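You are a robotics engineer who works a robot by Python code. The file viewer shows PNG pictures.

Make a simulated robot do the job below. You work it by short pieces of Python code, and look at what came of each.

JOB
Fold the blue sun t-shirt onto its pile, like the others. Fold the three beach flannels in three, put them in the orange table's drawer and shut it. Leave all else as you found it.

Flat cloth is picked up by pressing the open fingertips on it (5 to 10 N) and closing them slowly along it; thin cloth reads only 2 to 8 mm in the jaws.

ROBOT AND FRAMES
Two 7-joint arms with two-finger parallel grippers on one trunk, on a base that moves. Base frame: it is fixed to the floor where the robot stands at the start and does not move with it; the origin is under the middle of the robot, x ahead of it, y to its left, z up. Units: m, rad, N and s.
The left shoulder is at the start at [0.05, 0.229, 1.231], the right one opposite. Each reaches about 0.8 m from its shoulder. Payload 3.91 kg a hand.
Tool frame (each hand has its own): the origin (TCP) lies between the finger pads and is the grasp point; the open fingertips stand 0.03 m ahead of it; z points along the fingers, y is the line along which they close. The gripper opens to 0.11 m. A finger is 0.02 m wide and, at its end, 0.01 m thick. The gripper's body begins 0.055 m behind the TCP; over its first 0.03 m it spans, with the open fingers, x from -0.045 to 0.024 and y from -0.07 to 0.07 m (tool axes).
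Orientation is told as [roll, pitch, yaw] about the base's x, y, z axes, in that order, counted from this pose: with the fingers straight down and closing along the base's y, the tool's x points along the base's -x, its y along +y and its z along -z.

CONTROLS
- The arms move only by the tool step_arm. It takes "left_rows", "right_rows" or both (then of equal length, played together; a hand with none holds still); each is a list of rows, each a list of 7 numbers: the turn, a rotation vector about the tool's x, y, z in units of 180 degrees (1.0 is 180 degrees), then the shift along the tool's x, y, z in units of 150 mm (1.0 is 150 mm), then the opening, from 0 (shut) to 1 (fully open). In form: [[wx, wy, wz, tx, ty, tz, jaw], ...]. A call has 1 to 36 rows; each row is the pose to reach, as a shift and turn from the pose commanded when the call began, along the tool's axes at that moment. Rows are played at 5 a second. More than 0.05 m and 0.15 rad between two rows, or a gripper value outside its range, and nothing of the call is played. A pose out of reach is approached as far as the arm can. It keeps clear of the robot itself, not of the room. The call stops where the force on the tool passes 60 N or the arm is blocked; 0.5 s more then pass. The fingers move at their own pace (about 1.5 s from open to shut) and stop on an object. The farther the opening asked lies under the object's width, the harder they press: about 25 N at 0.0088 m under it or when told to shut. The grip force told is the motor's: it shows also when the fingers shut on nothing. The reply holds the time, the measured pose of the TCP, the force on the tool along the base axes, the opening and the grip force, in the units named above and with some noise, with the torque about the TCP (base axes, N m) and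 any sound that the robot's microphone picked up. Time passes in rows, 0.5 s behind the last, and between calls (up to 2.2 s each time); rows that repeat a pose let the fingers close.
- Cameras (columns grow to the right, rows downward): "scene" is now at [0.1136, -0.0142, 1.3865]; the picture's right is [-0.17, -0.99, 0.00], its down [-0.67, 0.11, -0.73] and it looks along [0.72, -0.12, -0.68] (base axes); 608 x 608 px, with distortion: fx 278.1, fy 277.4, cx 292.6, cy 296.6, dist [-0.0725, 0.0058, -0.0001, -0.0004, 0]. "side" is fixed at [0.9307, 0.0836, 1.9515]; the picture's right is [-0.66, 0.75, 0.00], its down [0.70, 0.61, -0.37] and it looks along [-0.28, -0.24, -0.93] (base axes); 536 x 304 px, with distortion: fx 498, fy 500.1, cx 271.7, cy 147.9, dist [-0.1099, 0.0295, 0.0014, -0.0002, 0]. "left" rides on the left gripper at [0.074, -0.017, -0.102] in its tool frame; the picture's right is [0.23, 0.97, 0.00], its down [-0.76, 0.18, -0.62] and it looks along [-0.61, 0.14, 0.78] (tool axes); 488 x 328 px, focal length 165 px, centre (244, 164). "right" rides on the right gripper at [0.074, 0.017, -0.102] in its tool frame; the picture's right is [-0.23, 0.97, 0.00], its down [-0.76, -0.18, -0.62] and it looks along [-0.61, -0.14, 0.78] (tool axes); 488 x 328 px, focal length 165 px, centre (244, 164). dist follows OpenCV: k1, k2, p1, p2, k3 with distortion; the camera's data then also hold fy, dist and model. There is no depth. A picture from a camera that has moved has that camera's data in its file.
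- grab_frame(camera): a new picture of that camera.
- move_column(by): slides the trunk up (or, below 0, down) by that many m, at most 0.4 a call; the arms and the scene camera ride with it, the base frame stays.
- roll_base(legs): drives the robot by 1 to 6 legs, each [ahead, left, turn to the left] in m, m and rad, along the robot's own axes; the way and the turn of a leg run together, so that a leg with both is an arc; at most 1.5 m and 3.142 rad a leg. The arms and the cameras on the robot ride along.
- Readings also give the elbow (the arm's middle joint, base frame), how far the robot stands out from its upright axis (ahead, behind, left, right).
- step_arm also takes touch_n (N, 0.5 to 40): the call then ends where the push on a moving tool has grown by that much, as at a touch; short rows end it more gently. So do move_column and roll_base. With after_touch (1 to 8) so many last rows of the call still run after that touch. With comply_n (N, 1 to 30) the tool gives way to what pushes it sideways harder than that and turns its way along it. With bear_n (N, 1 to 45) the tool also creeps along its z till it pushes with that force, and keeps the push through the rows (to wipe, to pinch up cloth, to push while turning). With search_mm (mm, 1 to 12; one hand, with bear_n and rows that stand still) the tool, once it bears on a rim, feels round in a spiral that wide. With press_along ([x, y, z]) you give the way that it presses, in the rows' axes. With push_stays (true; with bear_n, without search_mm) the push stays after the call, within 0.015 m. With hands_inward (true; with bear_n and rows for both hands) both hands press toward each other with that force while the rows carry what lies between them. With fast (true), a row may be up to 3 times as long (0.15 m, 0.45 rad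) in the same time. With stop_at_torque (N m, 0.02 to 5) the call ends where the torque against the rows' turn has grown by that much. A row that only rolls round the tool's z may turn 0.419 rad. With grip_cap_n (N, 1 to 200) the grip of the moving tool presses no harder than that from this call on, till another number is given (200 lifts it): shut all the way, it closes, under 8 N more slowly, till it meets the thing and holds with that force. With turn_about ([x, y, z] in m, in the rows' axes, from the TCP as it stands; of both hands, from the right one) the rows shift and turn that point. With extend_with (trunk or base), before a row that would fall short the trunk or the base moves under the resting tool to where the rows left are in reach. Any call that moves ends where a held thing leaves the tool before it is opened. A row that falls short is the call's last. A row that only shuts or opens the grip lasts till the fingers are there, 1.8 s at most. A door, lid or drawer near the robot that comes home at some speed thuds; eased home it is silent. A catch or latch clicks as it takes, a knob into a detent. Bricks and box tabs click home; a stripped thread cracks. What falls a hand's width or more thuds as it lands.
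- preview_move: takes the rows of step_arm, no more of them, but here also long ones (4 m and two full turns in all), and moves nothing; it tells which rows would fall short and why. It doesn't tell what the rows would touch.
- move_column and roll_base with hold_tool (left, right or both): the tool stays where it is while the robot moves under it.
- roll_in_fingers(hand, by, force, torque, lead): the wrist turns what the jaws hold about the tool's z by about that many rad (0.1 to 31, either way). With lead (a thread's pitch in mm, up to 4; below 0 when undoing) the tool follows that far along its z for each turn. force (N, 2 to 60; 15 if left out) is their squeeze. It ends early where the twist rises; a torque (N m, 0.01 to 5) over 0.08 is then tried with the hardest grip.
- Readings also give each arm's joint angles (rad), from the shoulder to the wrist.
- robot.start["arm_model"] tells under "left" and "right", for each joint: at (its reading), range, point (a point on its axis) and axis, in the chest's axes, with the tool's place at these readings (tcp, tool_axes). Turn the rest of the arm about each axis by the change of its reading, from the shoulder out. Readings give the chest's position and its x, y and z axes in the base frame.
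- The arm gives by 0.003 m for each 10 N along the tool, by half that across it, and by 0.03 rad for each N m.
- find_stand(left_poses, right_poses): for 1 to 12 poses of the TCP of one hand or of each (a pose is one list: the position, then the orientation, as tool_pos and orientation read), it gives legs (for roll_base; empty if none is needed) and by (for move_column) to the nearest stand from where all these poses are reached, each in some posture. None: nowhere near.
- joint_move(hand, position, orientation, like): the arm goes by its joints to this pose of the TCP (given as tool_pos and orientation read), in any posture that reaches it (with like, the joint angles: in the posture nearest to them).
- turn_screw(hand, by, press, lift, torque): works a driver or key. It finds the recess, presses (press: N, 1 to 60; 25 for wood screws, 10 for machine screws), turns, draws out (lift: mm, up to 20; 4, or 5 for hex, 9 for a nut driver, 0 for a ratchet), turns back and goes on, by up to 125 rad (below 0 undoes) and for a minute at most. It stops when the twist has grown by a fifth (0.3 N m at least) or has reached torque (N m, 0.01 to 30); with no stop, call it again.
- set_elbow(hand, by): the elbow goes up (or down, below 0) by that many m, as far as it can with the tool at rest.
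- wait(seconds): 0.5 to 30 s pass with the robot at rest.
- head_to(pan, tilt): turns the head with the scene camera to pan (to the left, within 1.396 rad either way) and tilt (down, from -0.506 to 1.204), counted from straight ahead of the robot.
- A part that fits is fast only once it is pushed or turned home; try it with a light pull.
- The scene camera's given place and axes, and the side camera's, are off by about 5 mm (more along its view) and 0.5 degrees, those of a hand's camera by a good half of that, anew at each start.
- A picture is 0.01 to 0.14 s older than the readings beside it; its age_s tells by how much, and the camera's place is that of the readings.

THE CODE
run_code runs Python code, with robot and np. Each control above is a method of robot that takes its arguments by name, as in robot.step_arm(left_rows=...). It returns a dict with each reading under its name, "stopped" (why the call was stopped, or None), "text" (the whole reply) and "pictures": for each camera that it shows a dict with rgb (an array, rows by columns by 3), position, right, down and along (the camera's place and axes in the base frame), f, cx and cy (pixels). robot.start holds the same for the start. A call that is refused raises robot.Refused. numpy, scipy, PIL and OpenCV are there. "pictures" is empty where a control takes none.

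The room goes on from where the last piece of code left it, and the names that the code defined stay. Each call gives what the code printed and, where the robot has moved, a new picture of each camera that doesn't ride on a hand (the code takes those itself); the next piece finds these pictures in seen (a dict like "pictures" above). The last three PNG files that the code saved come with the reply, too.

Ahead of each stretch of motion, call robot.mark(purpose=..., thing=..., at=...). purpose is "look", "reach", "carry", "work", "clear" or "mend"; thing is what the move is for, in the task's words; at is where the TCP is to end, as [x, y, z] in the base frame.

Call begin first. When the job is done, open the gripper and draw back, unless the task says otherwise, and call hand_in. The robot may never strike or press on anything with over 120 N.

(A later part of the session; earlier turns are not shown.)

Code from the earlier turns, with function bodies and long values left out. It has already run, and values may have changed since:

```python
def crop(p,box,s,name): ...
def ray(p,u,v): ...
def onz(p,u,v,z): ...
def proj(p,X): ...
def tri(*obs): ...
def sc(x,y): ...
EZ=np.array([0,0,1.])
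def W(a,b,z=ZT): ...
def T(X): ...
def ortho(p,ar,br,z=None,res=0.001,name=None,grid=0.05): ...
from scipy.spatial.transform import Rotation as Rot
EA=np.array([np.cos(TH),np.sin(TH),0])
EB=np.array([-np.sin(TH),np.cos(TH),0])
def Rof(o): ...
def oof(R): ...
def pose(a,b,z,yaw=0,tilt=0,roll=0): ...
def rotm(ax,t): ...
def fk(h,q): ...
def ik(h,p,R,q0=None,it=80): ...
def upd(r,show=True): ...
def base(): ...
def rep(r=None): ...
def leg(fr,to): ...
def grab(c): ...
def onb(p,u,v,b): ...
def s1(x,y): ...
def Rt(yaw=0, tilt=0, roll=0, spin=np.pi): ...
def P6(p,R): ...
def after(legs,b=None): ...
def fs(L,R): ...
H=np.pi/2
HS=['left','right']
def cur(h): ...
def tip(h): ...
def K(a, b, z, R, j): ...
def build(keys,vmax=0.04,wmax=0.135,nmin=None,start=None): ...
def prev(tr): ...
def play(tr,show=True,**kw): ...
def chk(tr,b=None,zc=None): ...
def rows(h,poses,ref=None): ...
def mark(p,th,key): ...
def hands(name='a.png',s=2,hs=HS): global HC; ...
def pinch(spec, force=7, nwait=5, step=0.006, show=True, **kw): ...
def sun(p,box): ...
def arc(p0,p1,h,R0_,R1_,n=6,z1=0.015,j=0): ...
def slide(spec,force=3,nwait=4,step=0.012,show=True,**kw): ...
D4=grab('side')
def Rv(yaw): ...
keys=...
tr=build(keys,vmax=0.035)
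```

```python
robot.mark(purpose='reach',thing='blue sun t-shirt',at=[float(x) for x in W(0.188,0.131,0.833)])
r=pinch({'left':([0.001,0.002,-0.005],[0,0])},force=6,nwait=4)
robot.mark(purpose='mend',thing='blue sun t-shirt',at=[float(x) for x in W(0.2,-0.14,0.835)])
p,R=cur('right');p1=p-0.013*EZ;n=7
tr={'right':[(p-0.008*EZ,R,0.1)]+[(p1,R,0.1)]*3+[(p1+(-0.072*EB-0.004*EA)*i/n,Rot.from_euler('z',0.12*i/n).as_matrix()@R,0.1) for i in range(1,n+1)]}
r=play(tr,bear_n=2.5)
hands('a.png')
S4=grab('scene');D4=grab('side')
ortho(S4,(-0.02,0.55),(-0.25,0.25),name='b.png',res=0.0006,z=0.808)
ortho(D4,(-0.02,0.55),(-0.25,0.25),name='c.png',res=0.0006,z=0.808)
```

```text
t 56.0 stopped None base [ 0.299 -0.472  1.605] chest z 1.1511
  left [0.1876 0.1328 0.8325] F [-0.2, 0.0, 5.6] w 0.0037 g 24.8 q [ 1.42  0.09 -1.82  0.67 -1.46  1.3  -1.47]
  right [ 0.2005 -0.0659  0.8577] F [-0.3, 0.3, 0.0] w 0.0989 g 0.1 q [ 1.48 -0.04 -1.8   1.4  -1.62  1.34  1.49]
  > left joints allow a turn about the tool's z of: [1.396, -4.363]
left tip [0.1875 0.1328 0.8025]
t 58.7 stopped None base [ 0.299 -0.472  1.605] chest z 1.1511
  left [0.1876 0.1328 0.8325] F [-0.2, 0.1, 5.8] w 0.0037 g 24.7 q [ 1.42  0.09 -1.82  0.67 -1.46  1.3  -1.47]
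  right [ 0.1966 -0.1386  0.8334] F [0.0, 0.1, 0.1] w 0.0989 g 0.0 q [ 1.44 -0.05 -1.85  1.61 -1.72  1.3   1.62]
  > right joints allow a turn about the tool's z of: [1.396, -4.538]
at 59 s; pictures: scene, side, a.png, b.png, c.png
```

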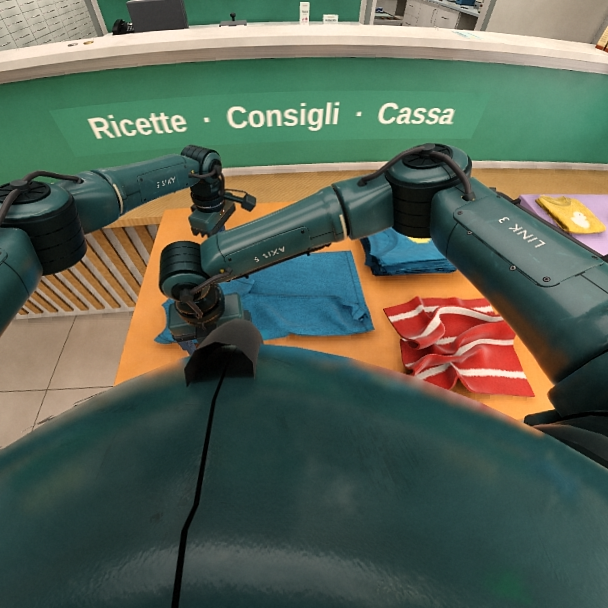

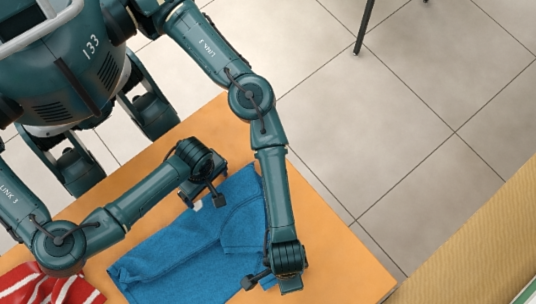

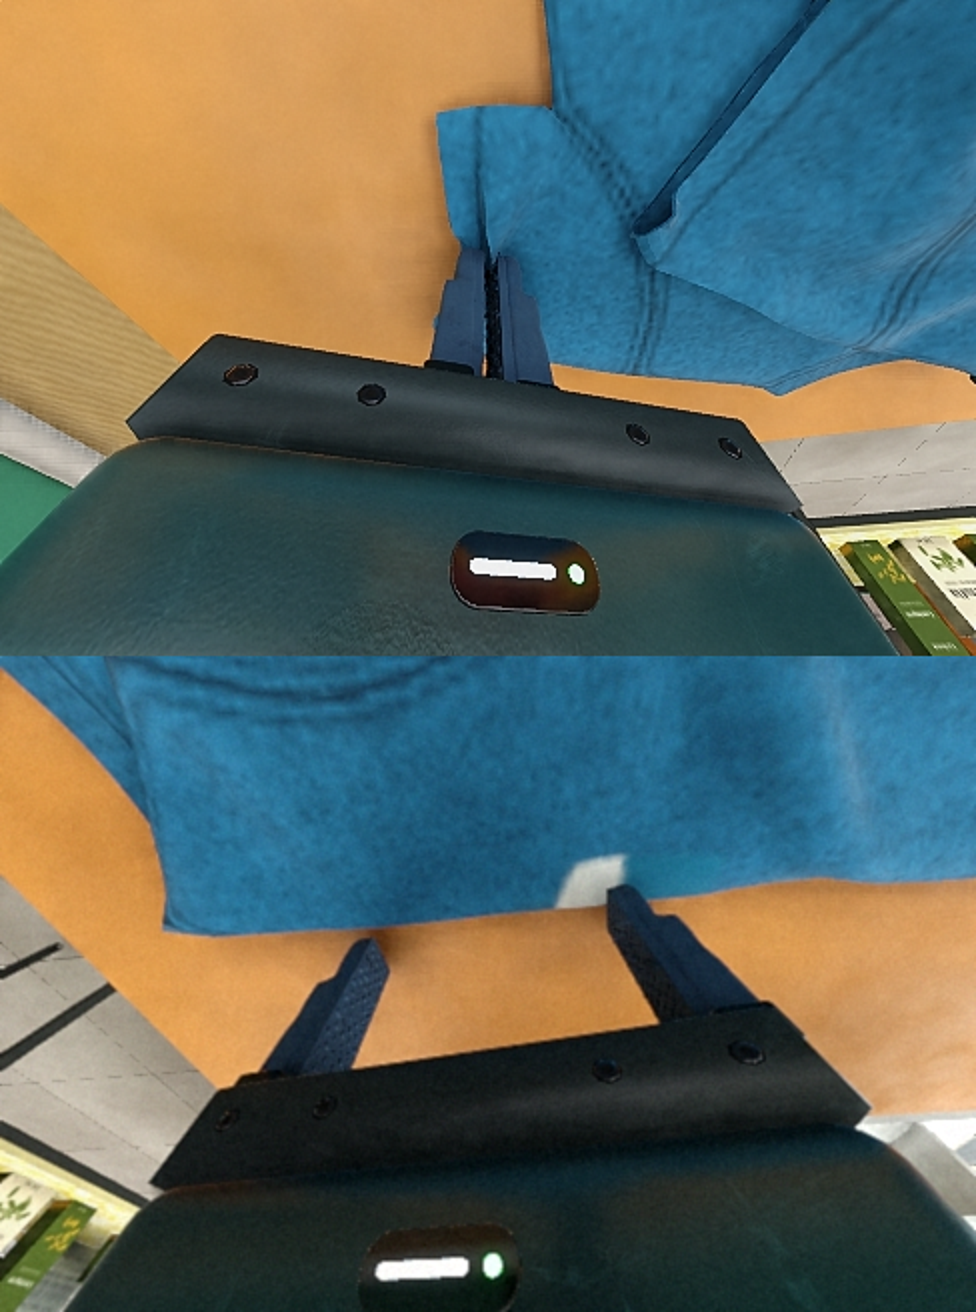

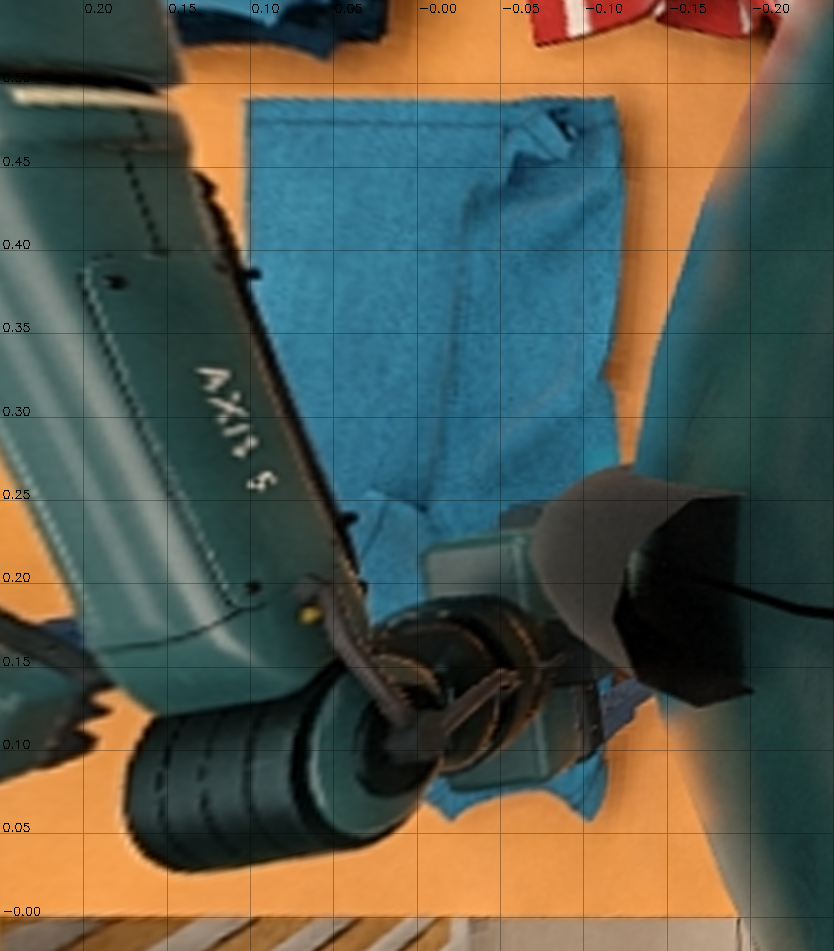

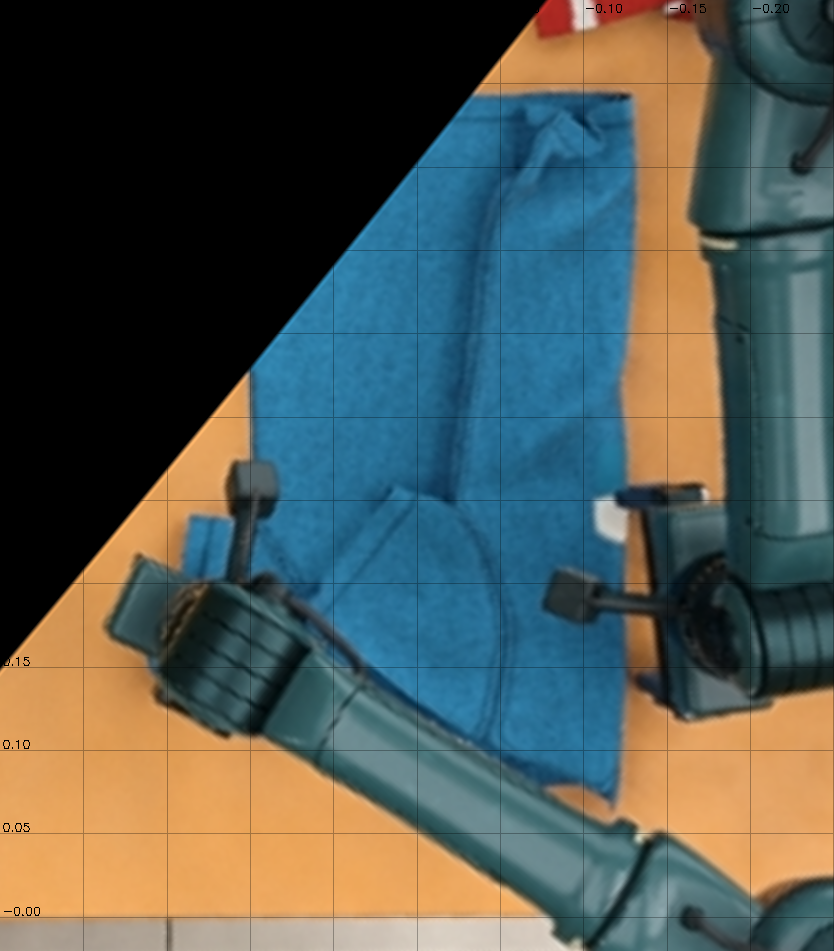

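```python
ortho(HC['left'],(0.12,0.3),(-0.04,0.14),name='b.png',res=0.0003,z=0.811,grid=0.02)
YL=-np.pi/2-0.6
keys={'left':[K(0.1875,0.133,0.004,cur('left')[1],0.035),K(0.192,0.115,0.04,Rv(-np.pi/2-0.5),0.045),K(0.2,0.06,0.04,Rv(YL),0.045),K(0.205,0.045,0.02,Rv(YL),0.045)],
      'right':[K(0.205,-0.14,0.04,Rv(0.1),0.09),K(0.33,-0.09,0.07,Rv(0.05),0.07),K(0.43,0.04,0.06,Rt(H,-0.15),0.04),K(0.463,0.093,0.012,Rt(H,-0.25),0.036)]}
tr=build(keys,vmax=0.035,nmin=[3,2,2,2]);prev(tr);chk(tr)
mark('mend','blue sun t-shirt',keys['left'][-1])
r=play(tr)
hands('a.png')
ortho(HC['left'],(0.12,0.3),(-0.04,0.14),name='b.png',res=0.0003,z=0.811,grid=0.02)
ortho(HC['right'],(0.38,0.54),(0.0,0.16),name='c.png',res=0.0003,z=0.803,grid=0.02)
for h in HS:print(tip(h))
```

```text
15 rows: every row is in reach
left err 0.0002 at 6 wrist dist 0.505 0.589 
  qmin [ 1.43  0.08 -1.86  0.68 -1.54  1.27 -1.46] qmax [ 1.55  0.32 -1.81  1.33 -1.46  1.34 -1.2 ]
right err 0.0002 at 2 wrist dist 0.383 0.578 
  qmin [ 1.44 -0.03 -1.83  0.8  -1.7   1.32  0.51] qmax [ 1.6   0.53 -1.77  1.92 -1.37  1.53  1.66]
t 62.7 stopped None base [ 0.299 -0.472  1.605] chest z 1.1511
  left [0.2047 0.044  0.8511] F [-0.1, 0.1, 0.0] w 0.0459 g 0.1 q [ 1.52  0.33 -1.85  1.32 -1.55  1.28 -1.21]
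  right [0.4618 0.1011 0.8466] F [-0.1, -0.4, -0.4] w 0.0374 g 0.0 q [ 1.42  0.29 -1.74  0.77 -1.4   1.54  0.5 ]
  > left joints allow a turn about the tool's z of: [1.745, -4.189] | right joints allow a turn about the tool's z of: [2.443, -3.491]
[0.20460956 0.04385133 0.82110037]
[0.4618082  0.0937067  0.81752528]
at 63 s; pictures: scene, side, a.png, b.png, c.png
```

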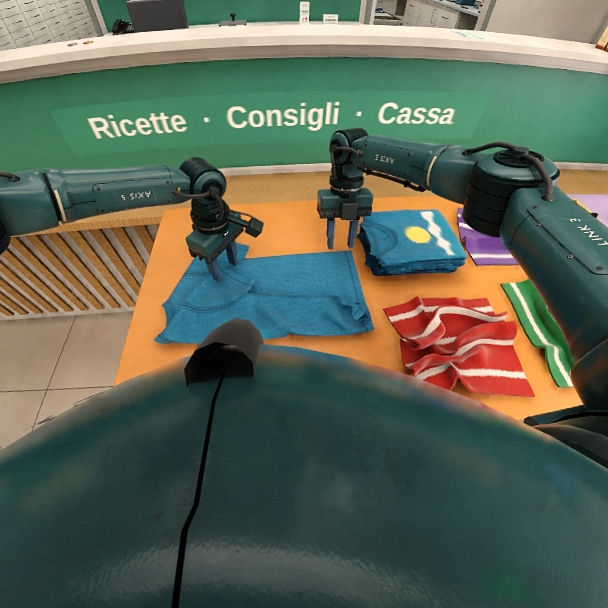

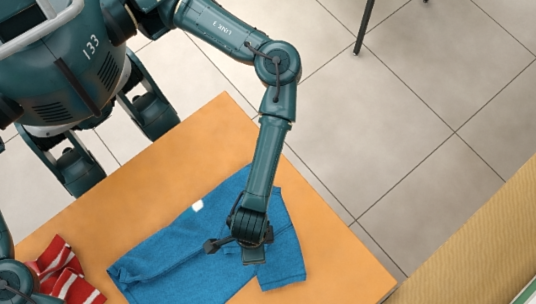

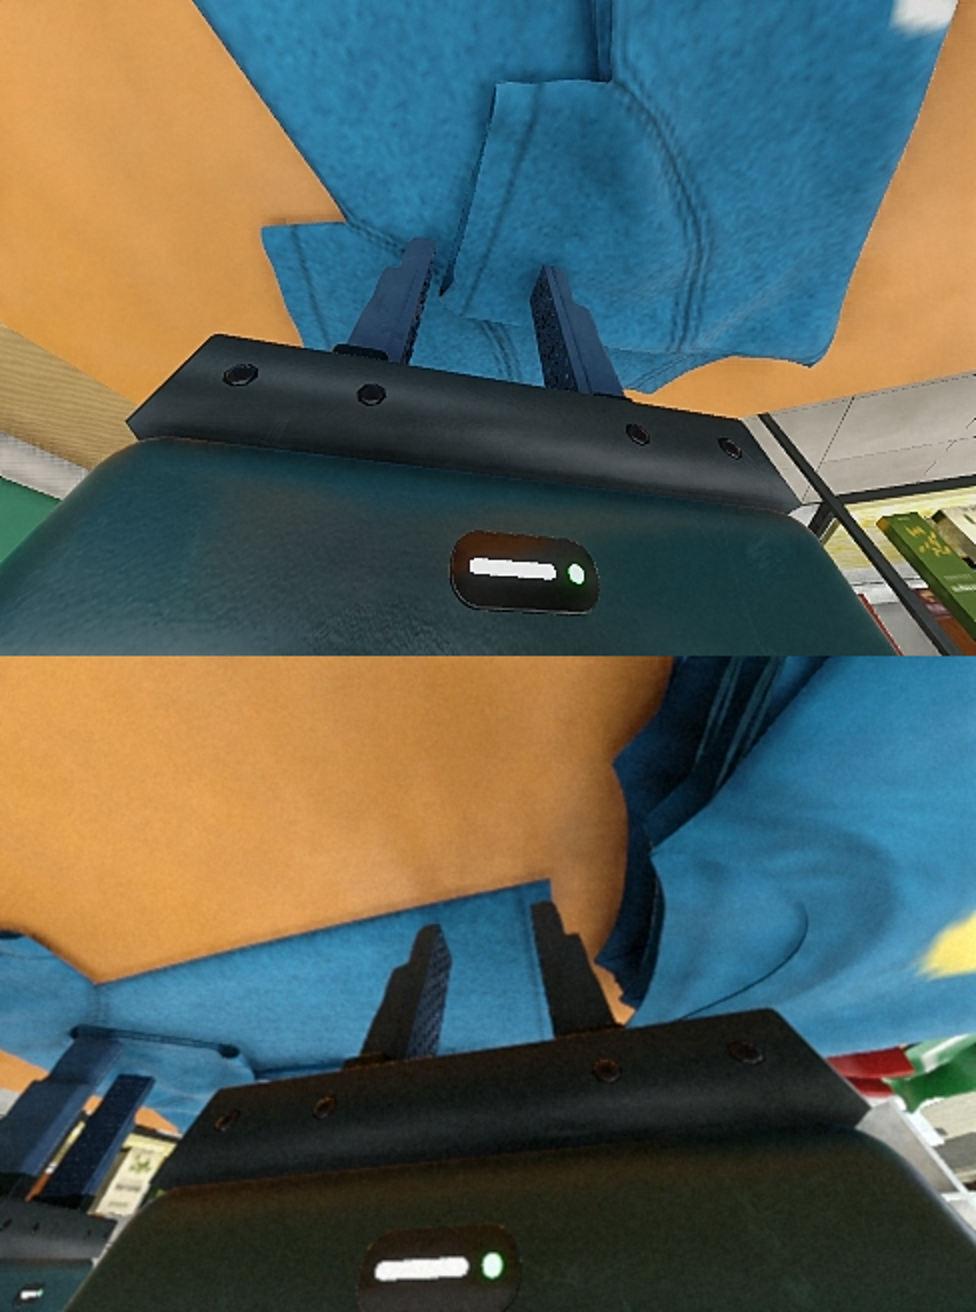

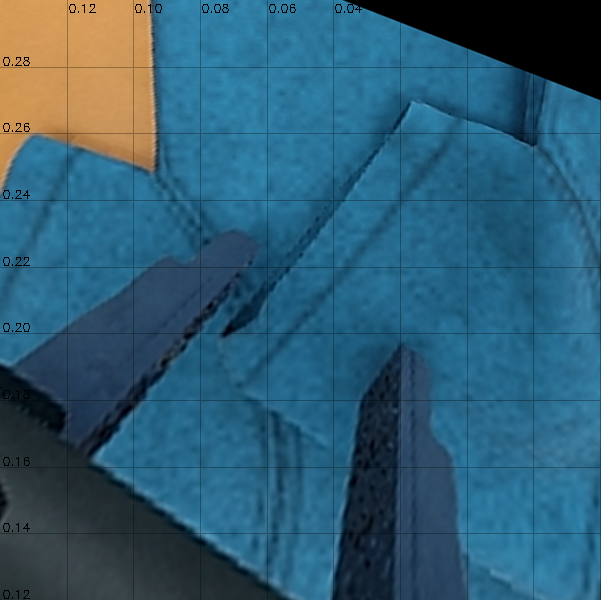

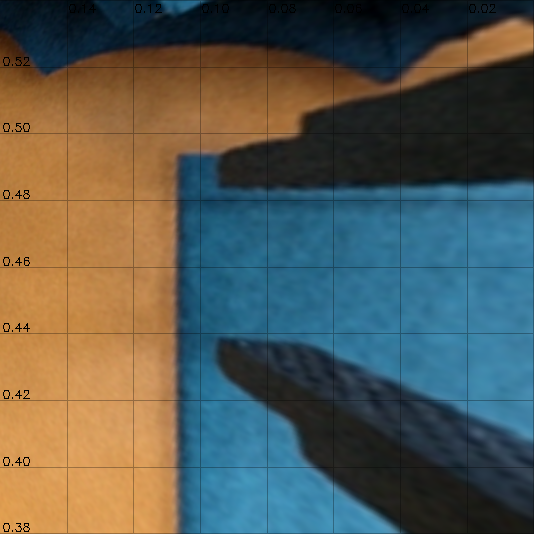

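```python
robot.mark(purpose='mend',thing='blue sun t-shirt',at=[float(x) for x in W(0.205,0.027,0.836)])
p,R=cur('left');nrm=np.array([0.565,0.825]);p1=p+0.012*EA+0.001*EB-0.008*EZ;d=-0.02*(nrm[0]*EA+nrm[1]*EB);nc=8
tr={'left':[(p+0.012*EA+0.001*EB,R,0.045)]+[(p1,R,0.045)]*4+[(p1+d*i/nc,R,0.045*(1-i/nc)) for i in range(1,nc+1)]+[(p1+d,R,0)]}
r=play(tr,bear_n=2.5);print(tip('left'))
hands('a.png')
crop(HC['left'],(150,20,350,190),5,'b.png')
crop(HC['right'],(0,130,160,270),6,'c.png')
```

```text
t 65.8 stopped None base [ 0.299 -0.472  1.605] chest z 1.1511
  left [0.2052 0.0287 0.8361] F [0.5, 0.7, 2.6] w 0.0068 g 4.5 q [ 1.5   0.35 -1.87  1.38 -1.58  1.25 -1.15]
  right [0.4629 0.1014 0.8471] F [-0.1, 0.1, -0.1] w 0.0374 g 0.1 q [ 1.42  0.3  -1.74  0.78 -1.4   1.54  0.5 ]
  > left joints allow a turn about the tool's z of: [1.745, -4.014]
[0.20508739 0.02852776 0.80610037]
at 66 s; pictures: scene, side, a.png, b.png, c.png
```

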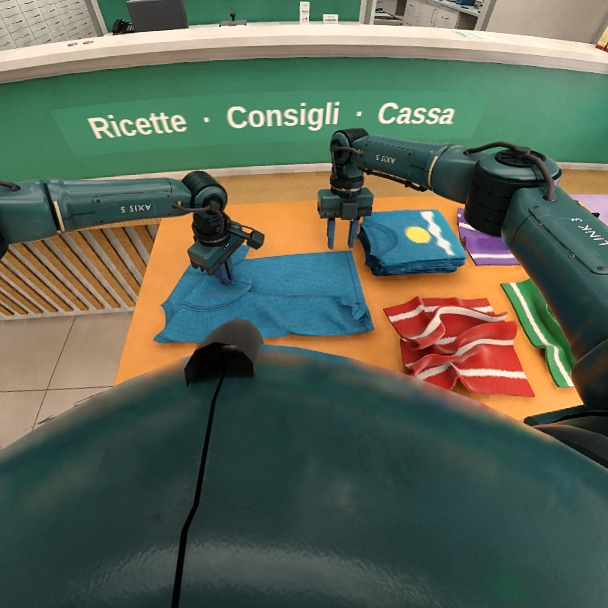

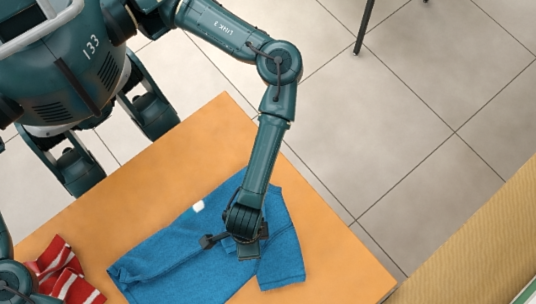

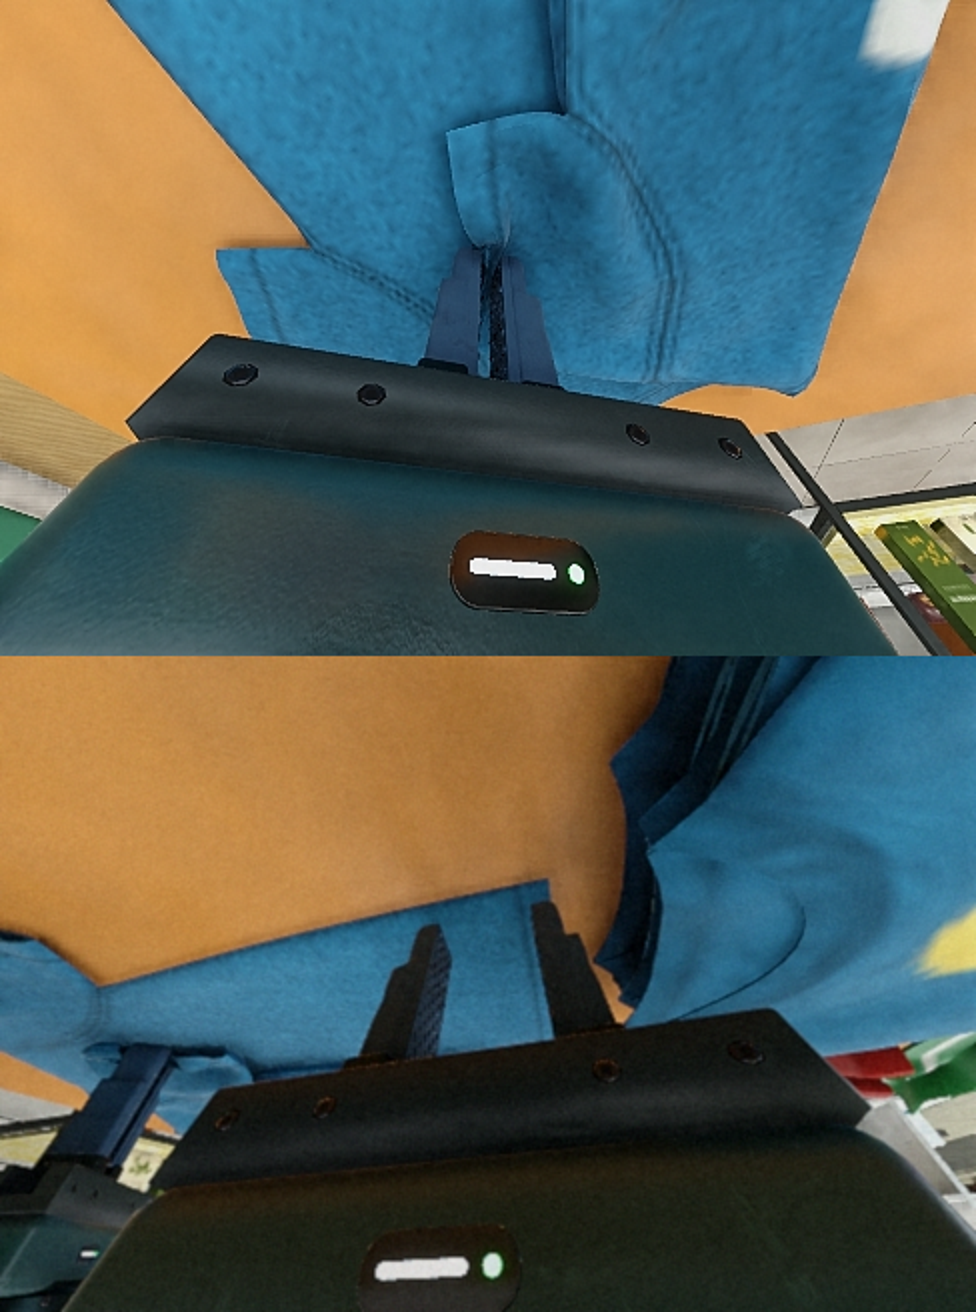

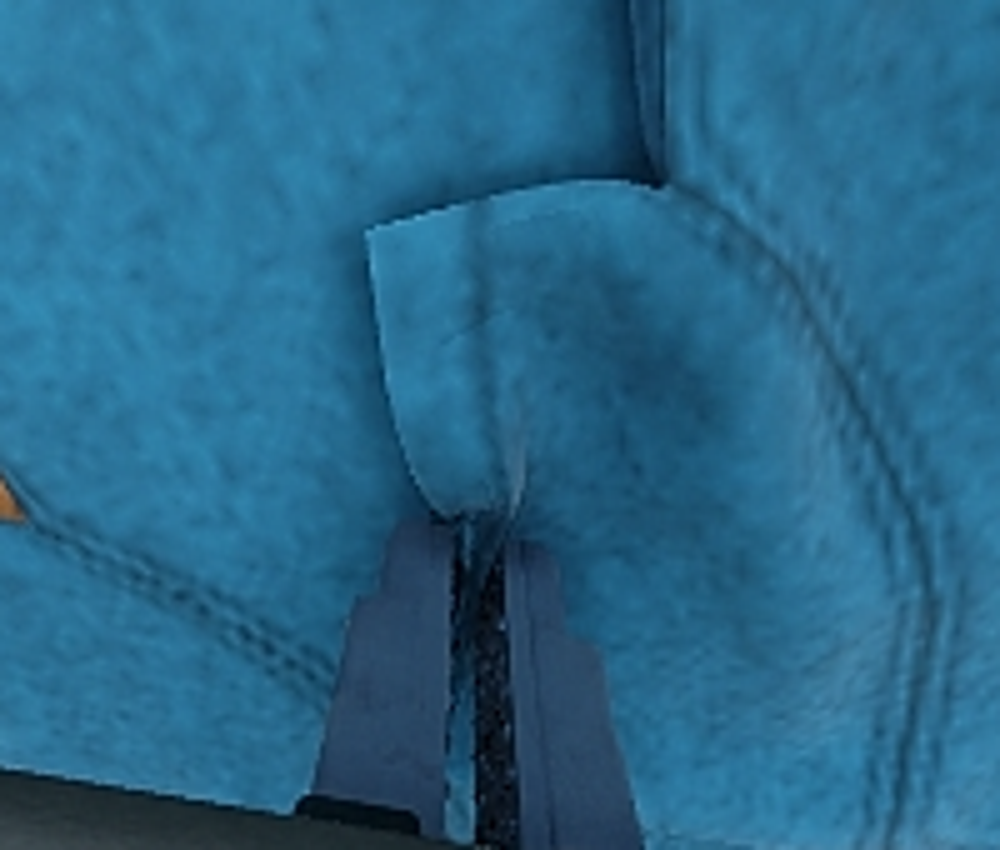

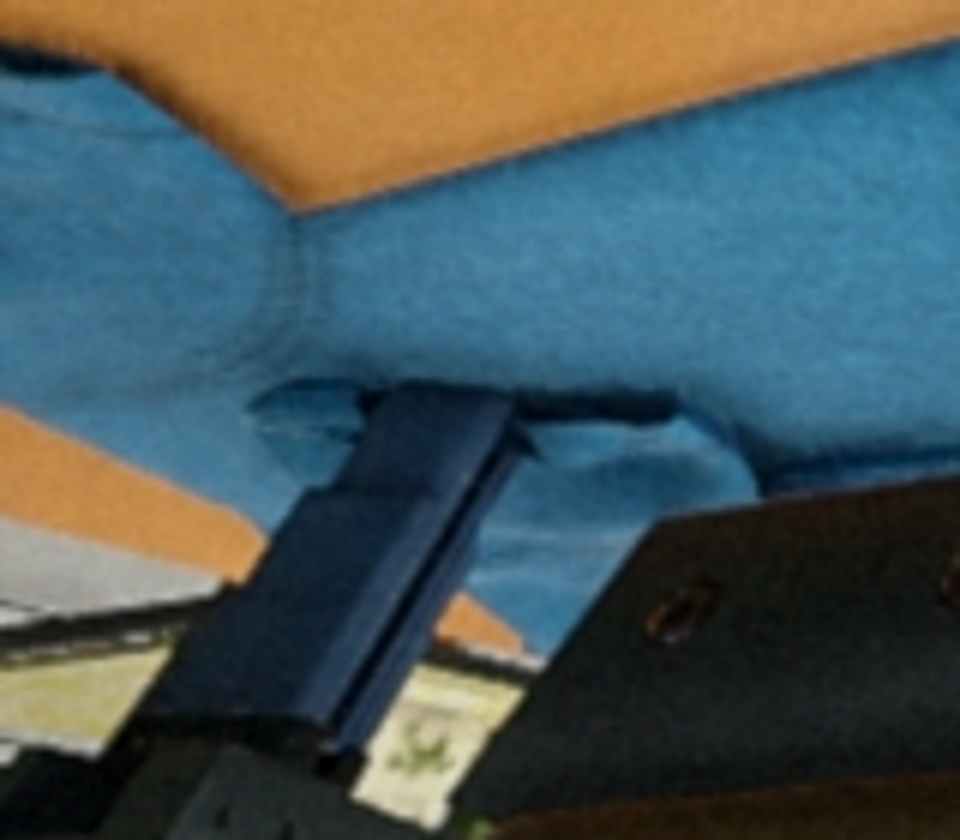

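```python
Rl=cur('left')[1]
keys={'left':[K(0.204,0.022,0.03,Rl,0),K(0.2,-0.025,0.10,Rl,0),K(0.197,-0.10,0.135,Rl,0),K(0.195,-0.175,0.113,Rl,0)]}
tr=build(keys,vmax=0.03,nmin=2);prev(tr)
mark('mend','blue sun t-shirt',keys['left'][-1])
r=play(tr)
hands('a.png')
S4=grab('scene');D4=grab('side')
ortho(S4,(-0.02,0.55),(-0.25,0.25),name='b.png',res=0.0006,z=0.808)
ortho(D4,(-0.02,0.55),(-0.25,0.25),name='c.png',res=0.0006,z=0.808)
```

```text
11 rows: every row is in reach
t 68.4 stopped None base [ 0.299 -0.472  1.605] chest z 1.1508
  left [ 0.195  -0.1758  0.9458] F [0.0, 0.1, -0.1] w 0.0068 g 4.1 q [ 1.74  0.61 -1.8   2.31 -1.55  1.39 -0.53]
  right [0.4629 0.1015 0.8472] F [-0.3, 0.2, -0.3] w 0.0374 g 0.1 q [ 1.42  0.3  -1.74  0.78 -1.4   1.54  0.5 ]
  > left joints allow a turn about the tool's z of: [2.443, -3.491]
at 69 s; pictures: scene, side, a.png, b.png, c.png
```

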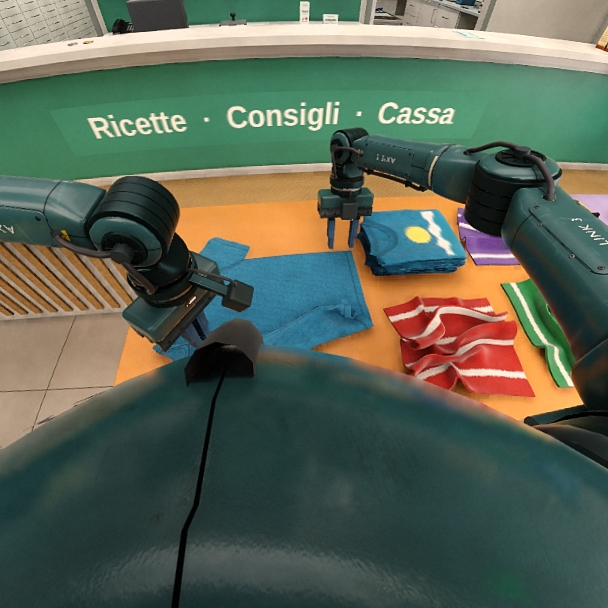

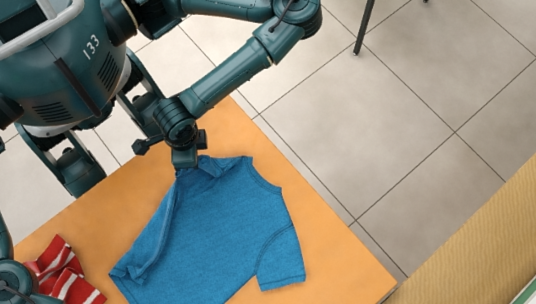

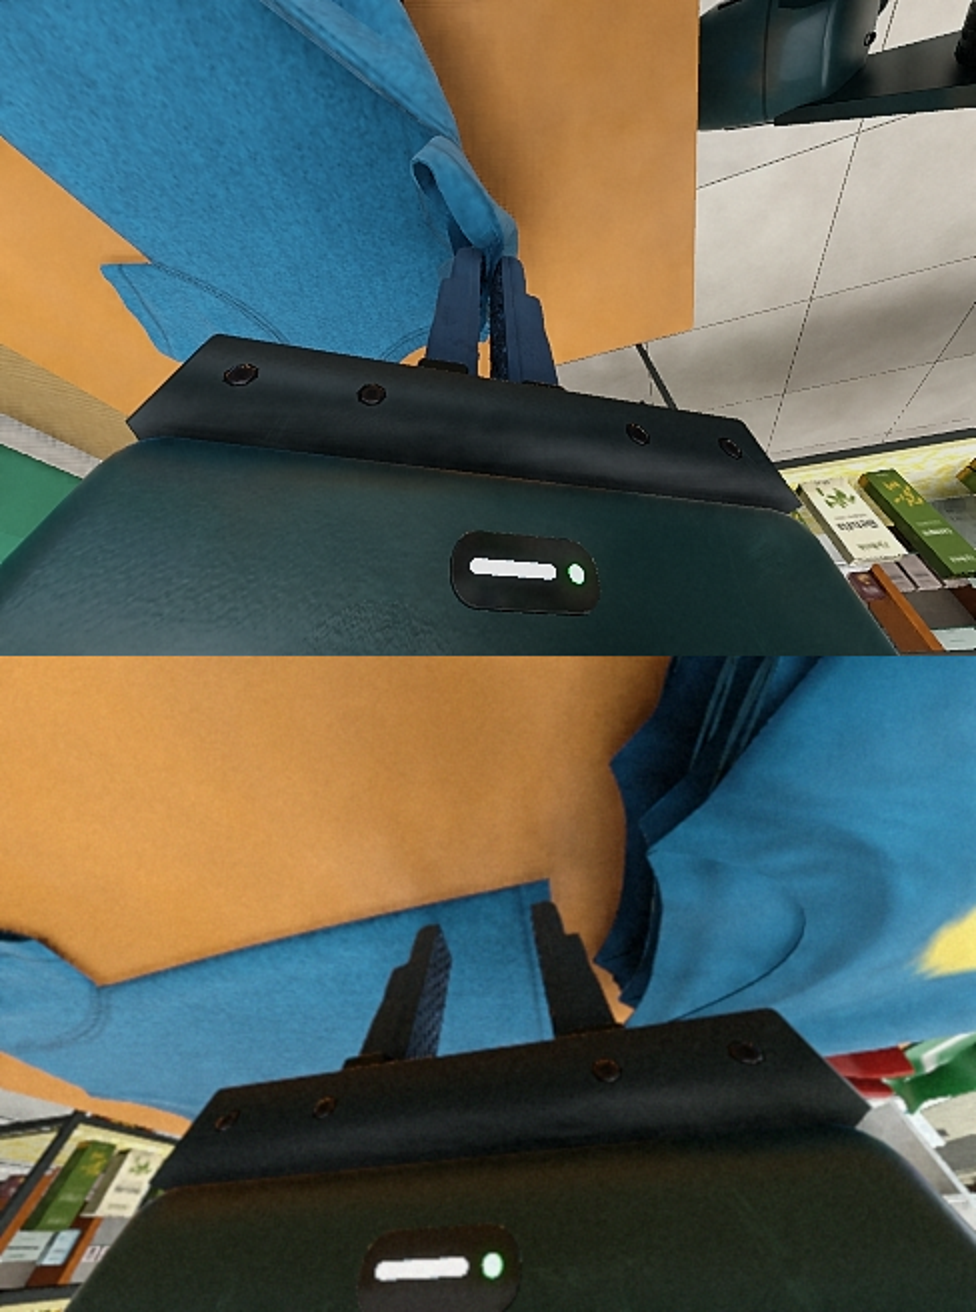

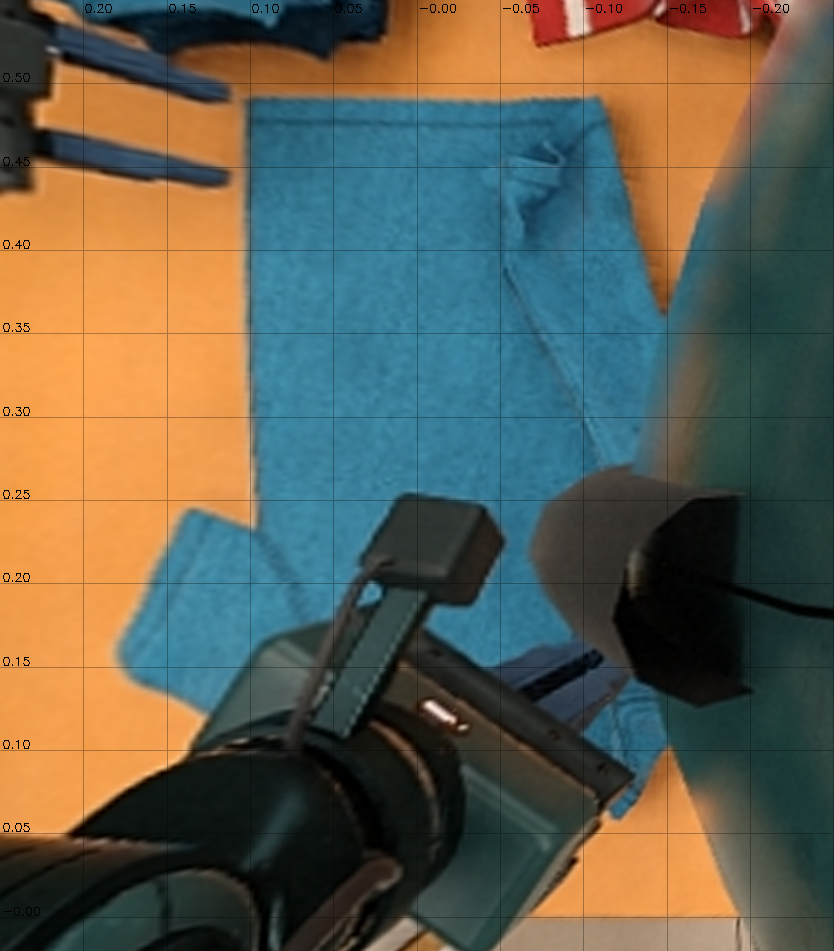

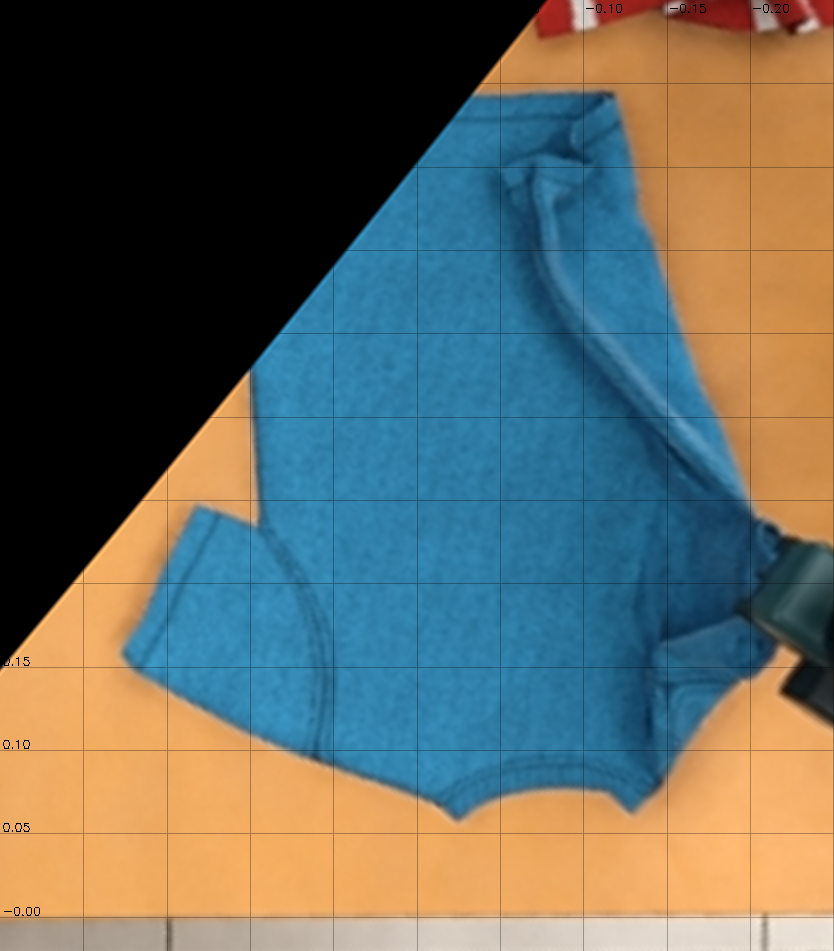

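```python
keys={'right':[K(0.46,0.06,0.04,Rt(H,-0.15),0.04),K(0.452,-0.055,0.045,Rt(H,0.0),0.055)]}
tr=build(keys,vmax=0.035,nmin=2);prev(tr)
mark('mend','blue sun t-shirt',keys['right'][-1])
HR0=HC['right']
r=play(tr)
hands('a.png')
crop(HC['right'],(150,30,350,190),5,'b.png')
ortho(HC['right'],(0.36,0.52),(-0.16,0.02),name='c.png',res=0.00025,z=0.815,grid=0.02)
```

```text
6 rows: every row is in reach
t 70.5 stopped None base [ 0.299 -0.472  1.605] chest z 1.1519
  left [ 0.1948 -0.1751  0.9461] F [0.0, 0.3, -0.1] w 0.0068 g 4.5 q [ 1.74  0.61 -1.8   2.31 -1.55  1.39 -0.53]
  right [ 0.4513 -0.0549  0.8804] F [0.1, 0.1, 0.3] w 0.0547 g 0.1 q [ 1.56  0.76 -1.83  1.94 -1.67  1.32  1.24]
  > right joints allow a turn about the tool's z of: [1.745, -4.189]
at 70 s; pictures: scene, side, a.png, b.png, c.png
```

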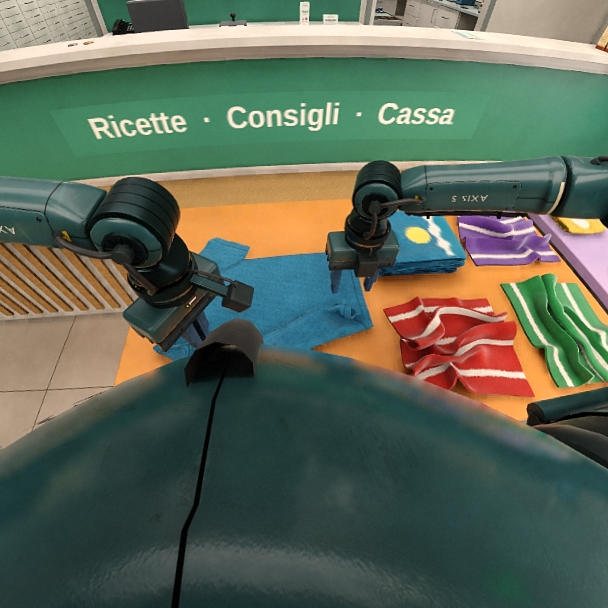

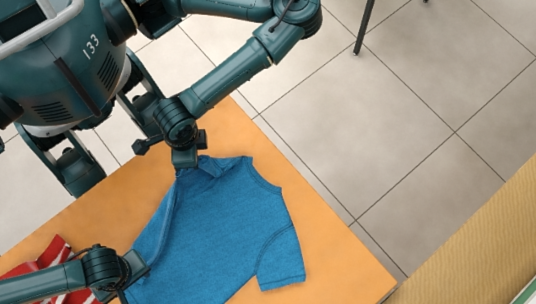

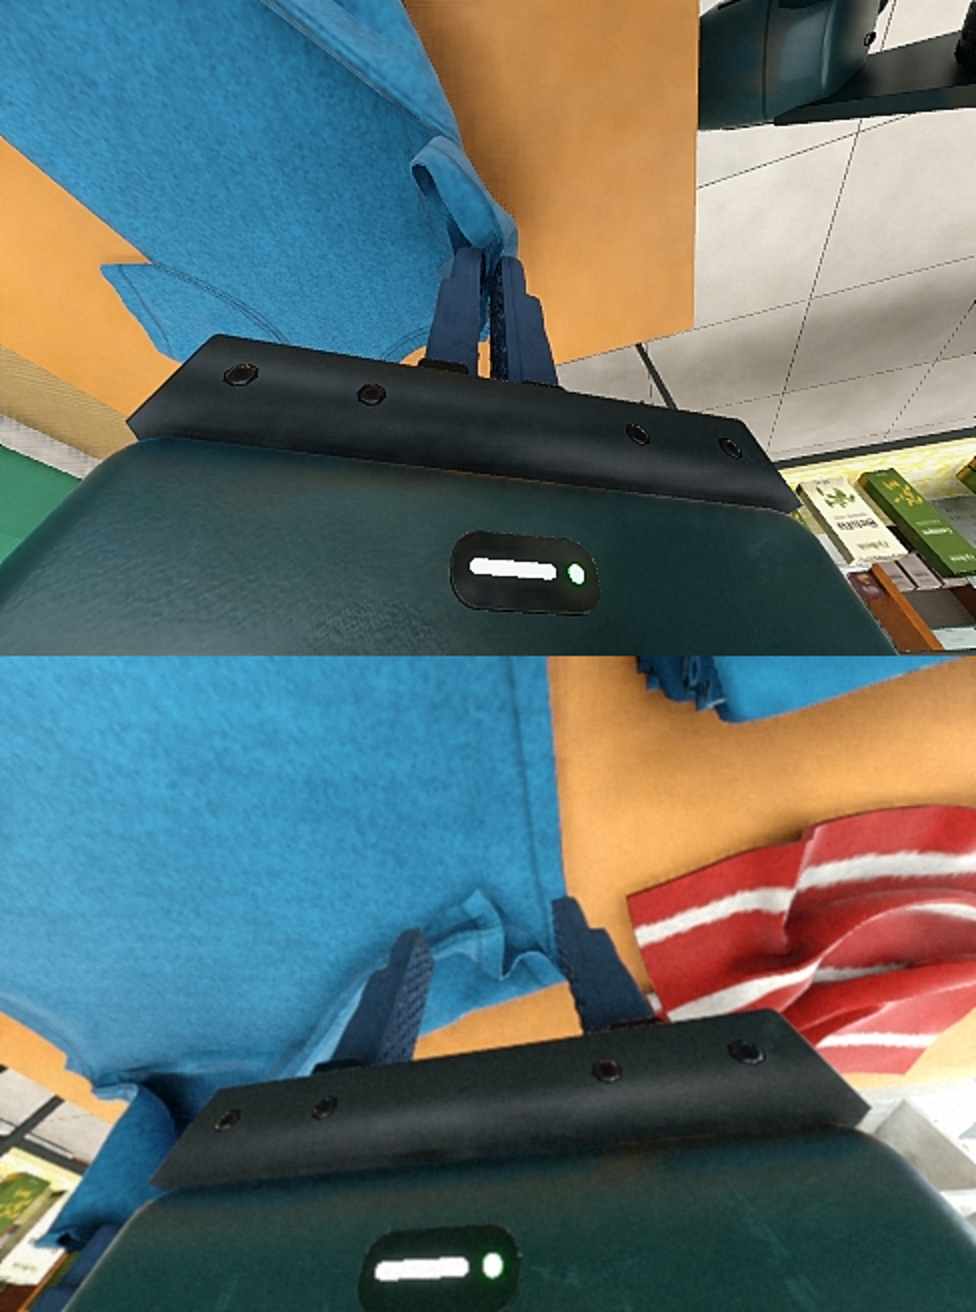

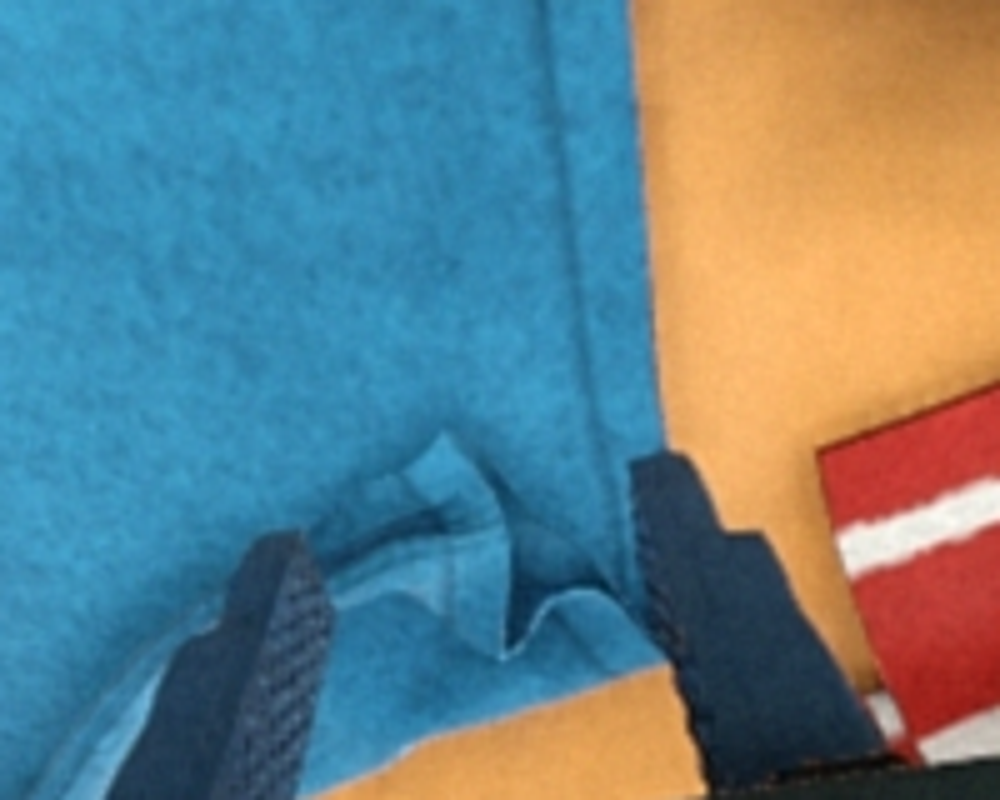

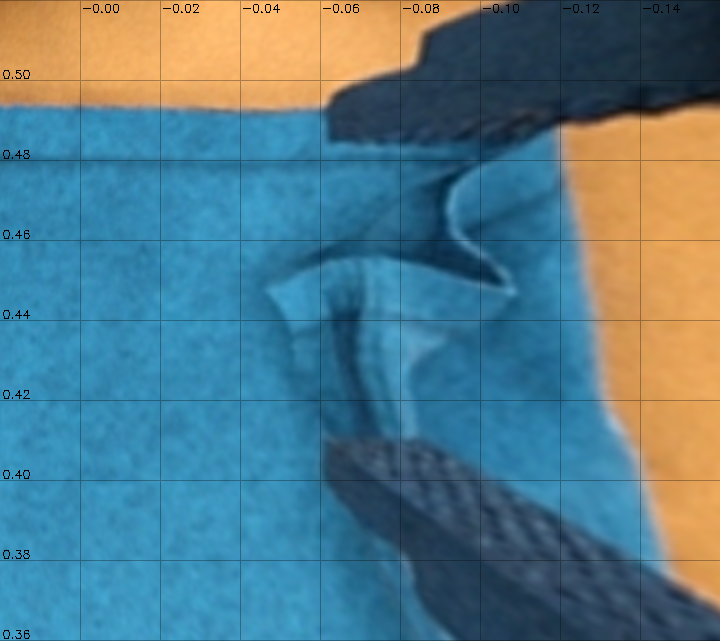

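```python
Rr=Rv(np.pi/2)
keys={'right':[K(0.444,-0.053,0.036,Rv(1.2),0.04),K(0.441,-0.053,0.009,Rr,0.036)]}
tr=build(keys,vmax=0.02,nmin=2)
robot.mark(purpose='mend',thing='blue sun t-shirt',at=[float(x) for x in W(0.441,-0.068,0.835)])
r=play(tr,show=False)
hands('b.png',hs=['right'])
r=pinch({'right':([0,0,-0.002],[0,-0.015])},force=2.5,nwait=4)
hands('a.png')
```

```text
t 76.0 stopped None base [ 0.299 -0.472  1.605] chest z 1.1508
  left [ 0.1948 -0.1753  0.9461] F [-0.3, 0.1, -0.1] w 0.0068 g 4.1 q [ 1.74  0.61 -1.79  2.31 -1.55  1.39 -0.53]
  right [ 0.441  -0.0678  0.8343] F [0.1, 0.3, 2.6] w 0.002 g 24.6 q [ 1.52  0.7  -1.94  1.93 -1.76  1.22 -0.26]
  > right joints allow a turn about the tool's z of: [3.316, -2.618]
right tip [ 0.4411 -0.0677  0.8043]
at 76 s; pictures: scene, side, b.png, a.png
```

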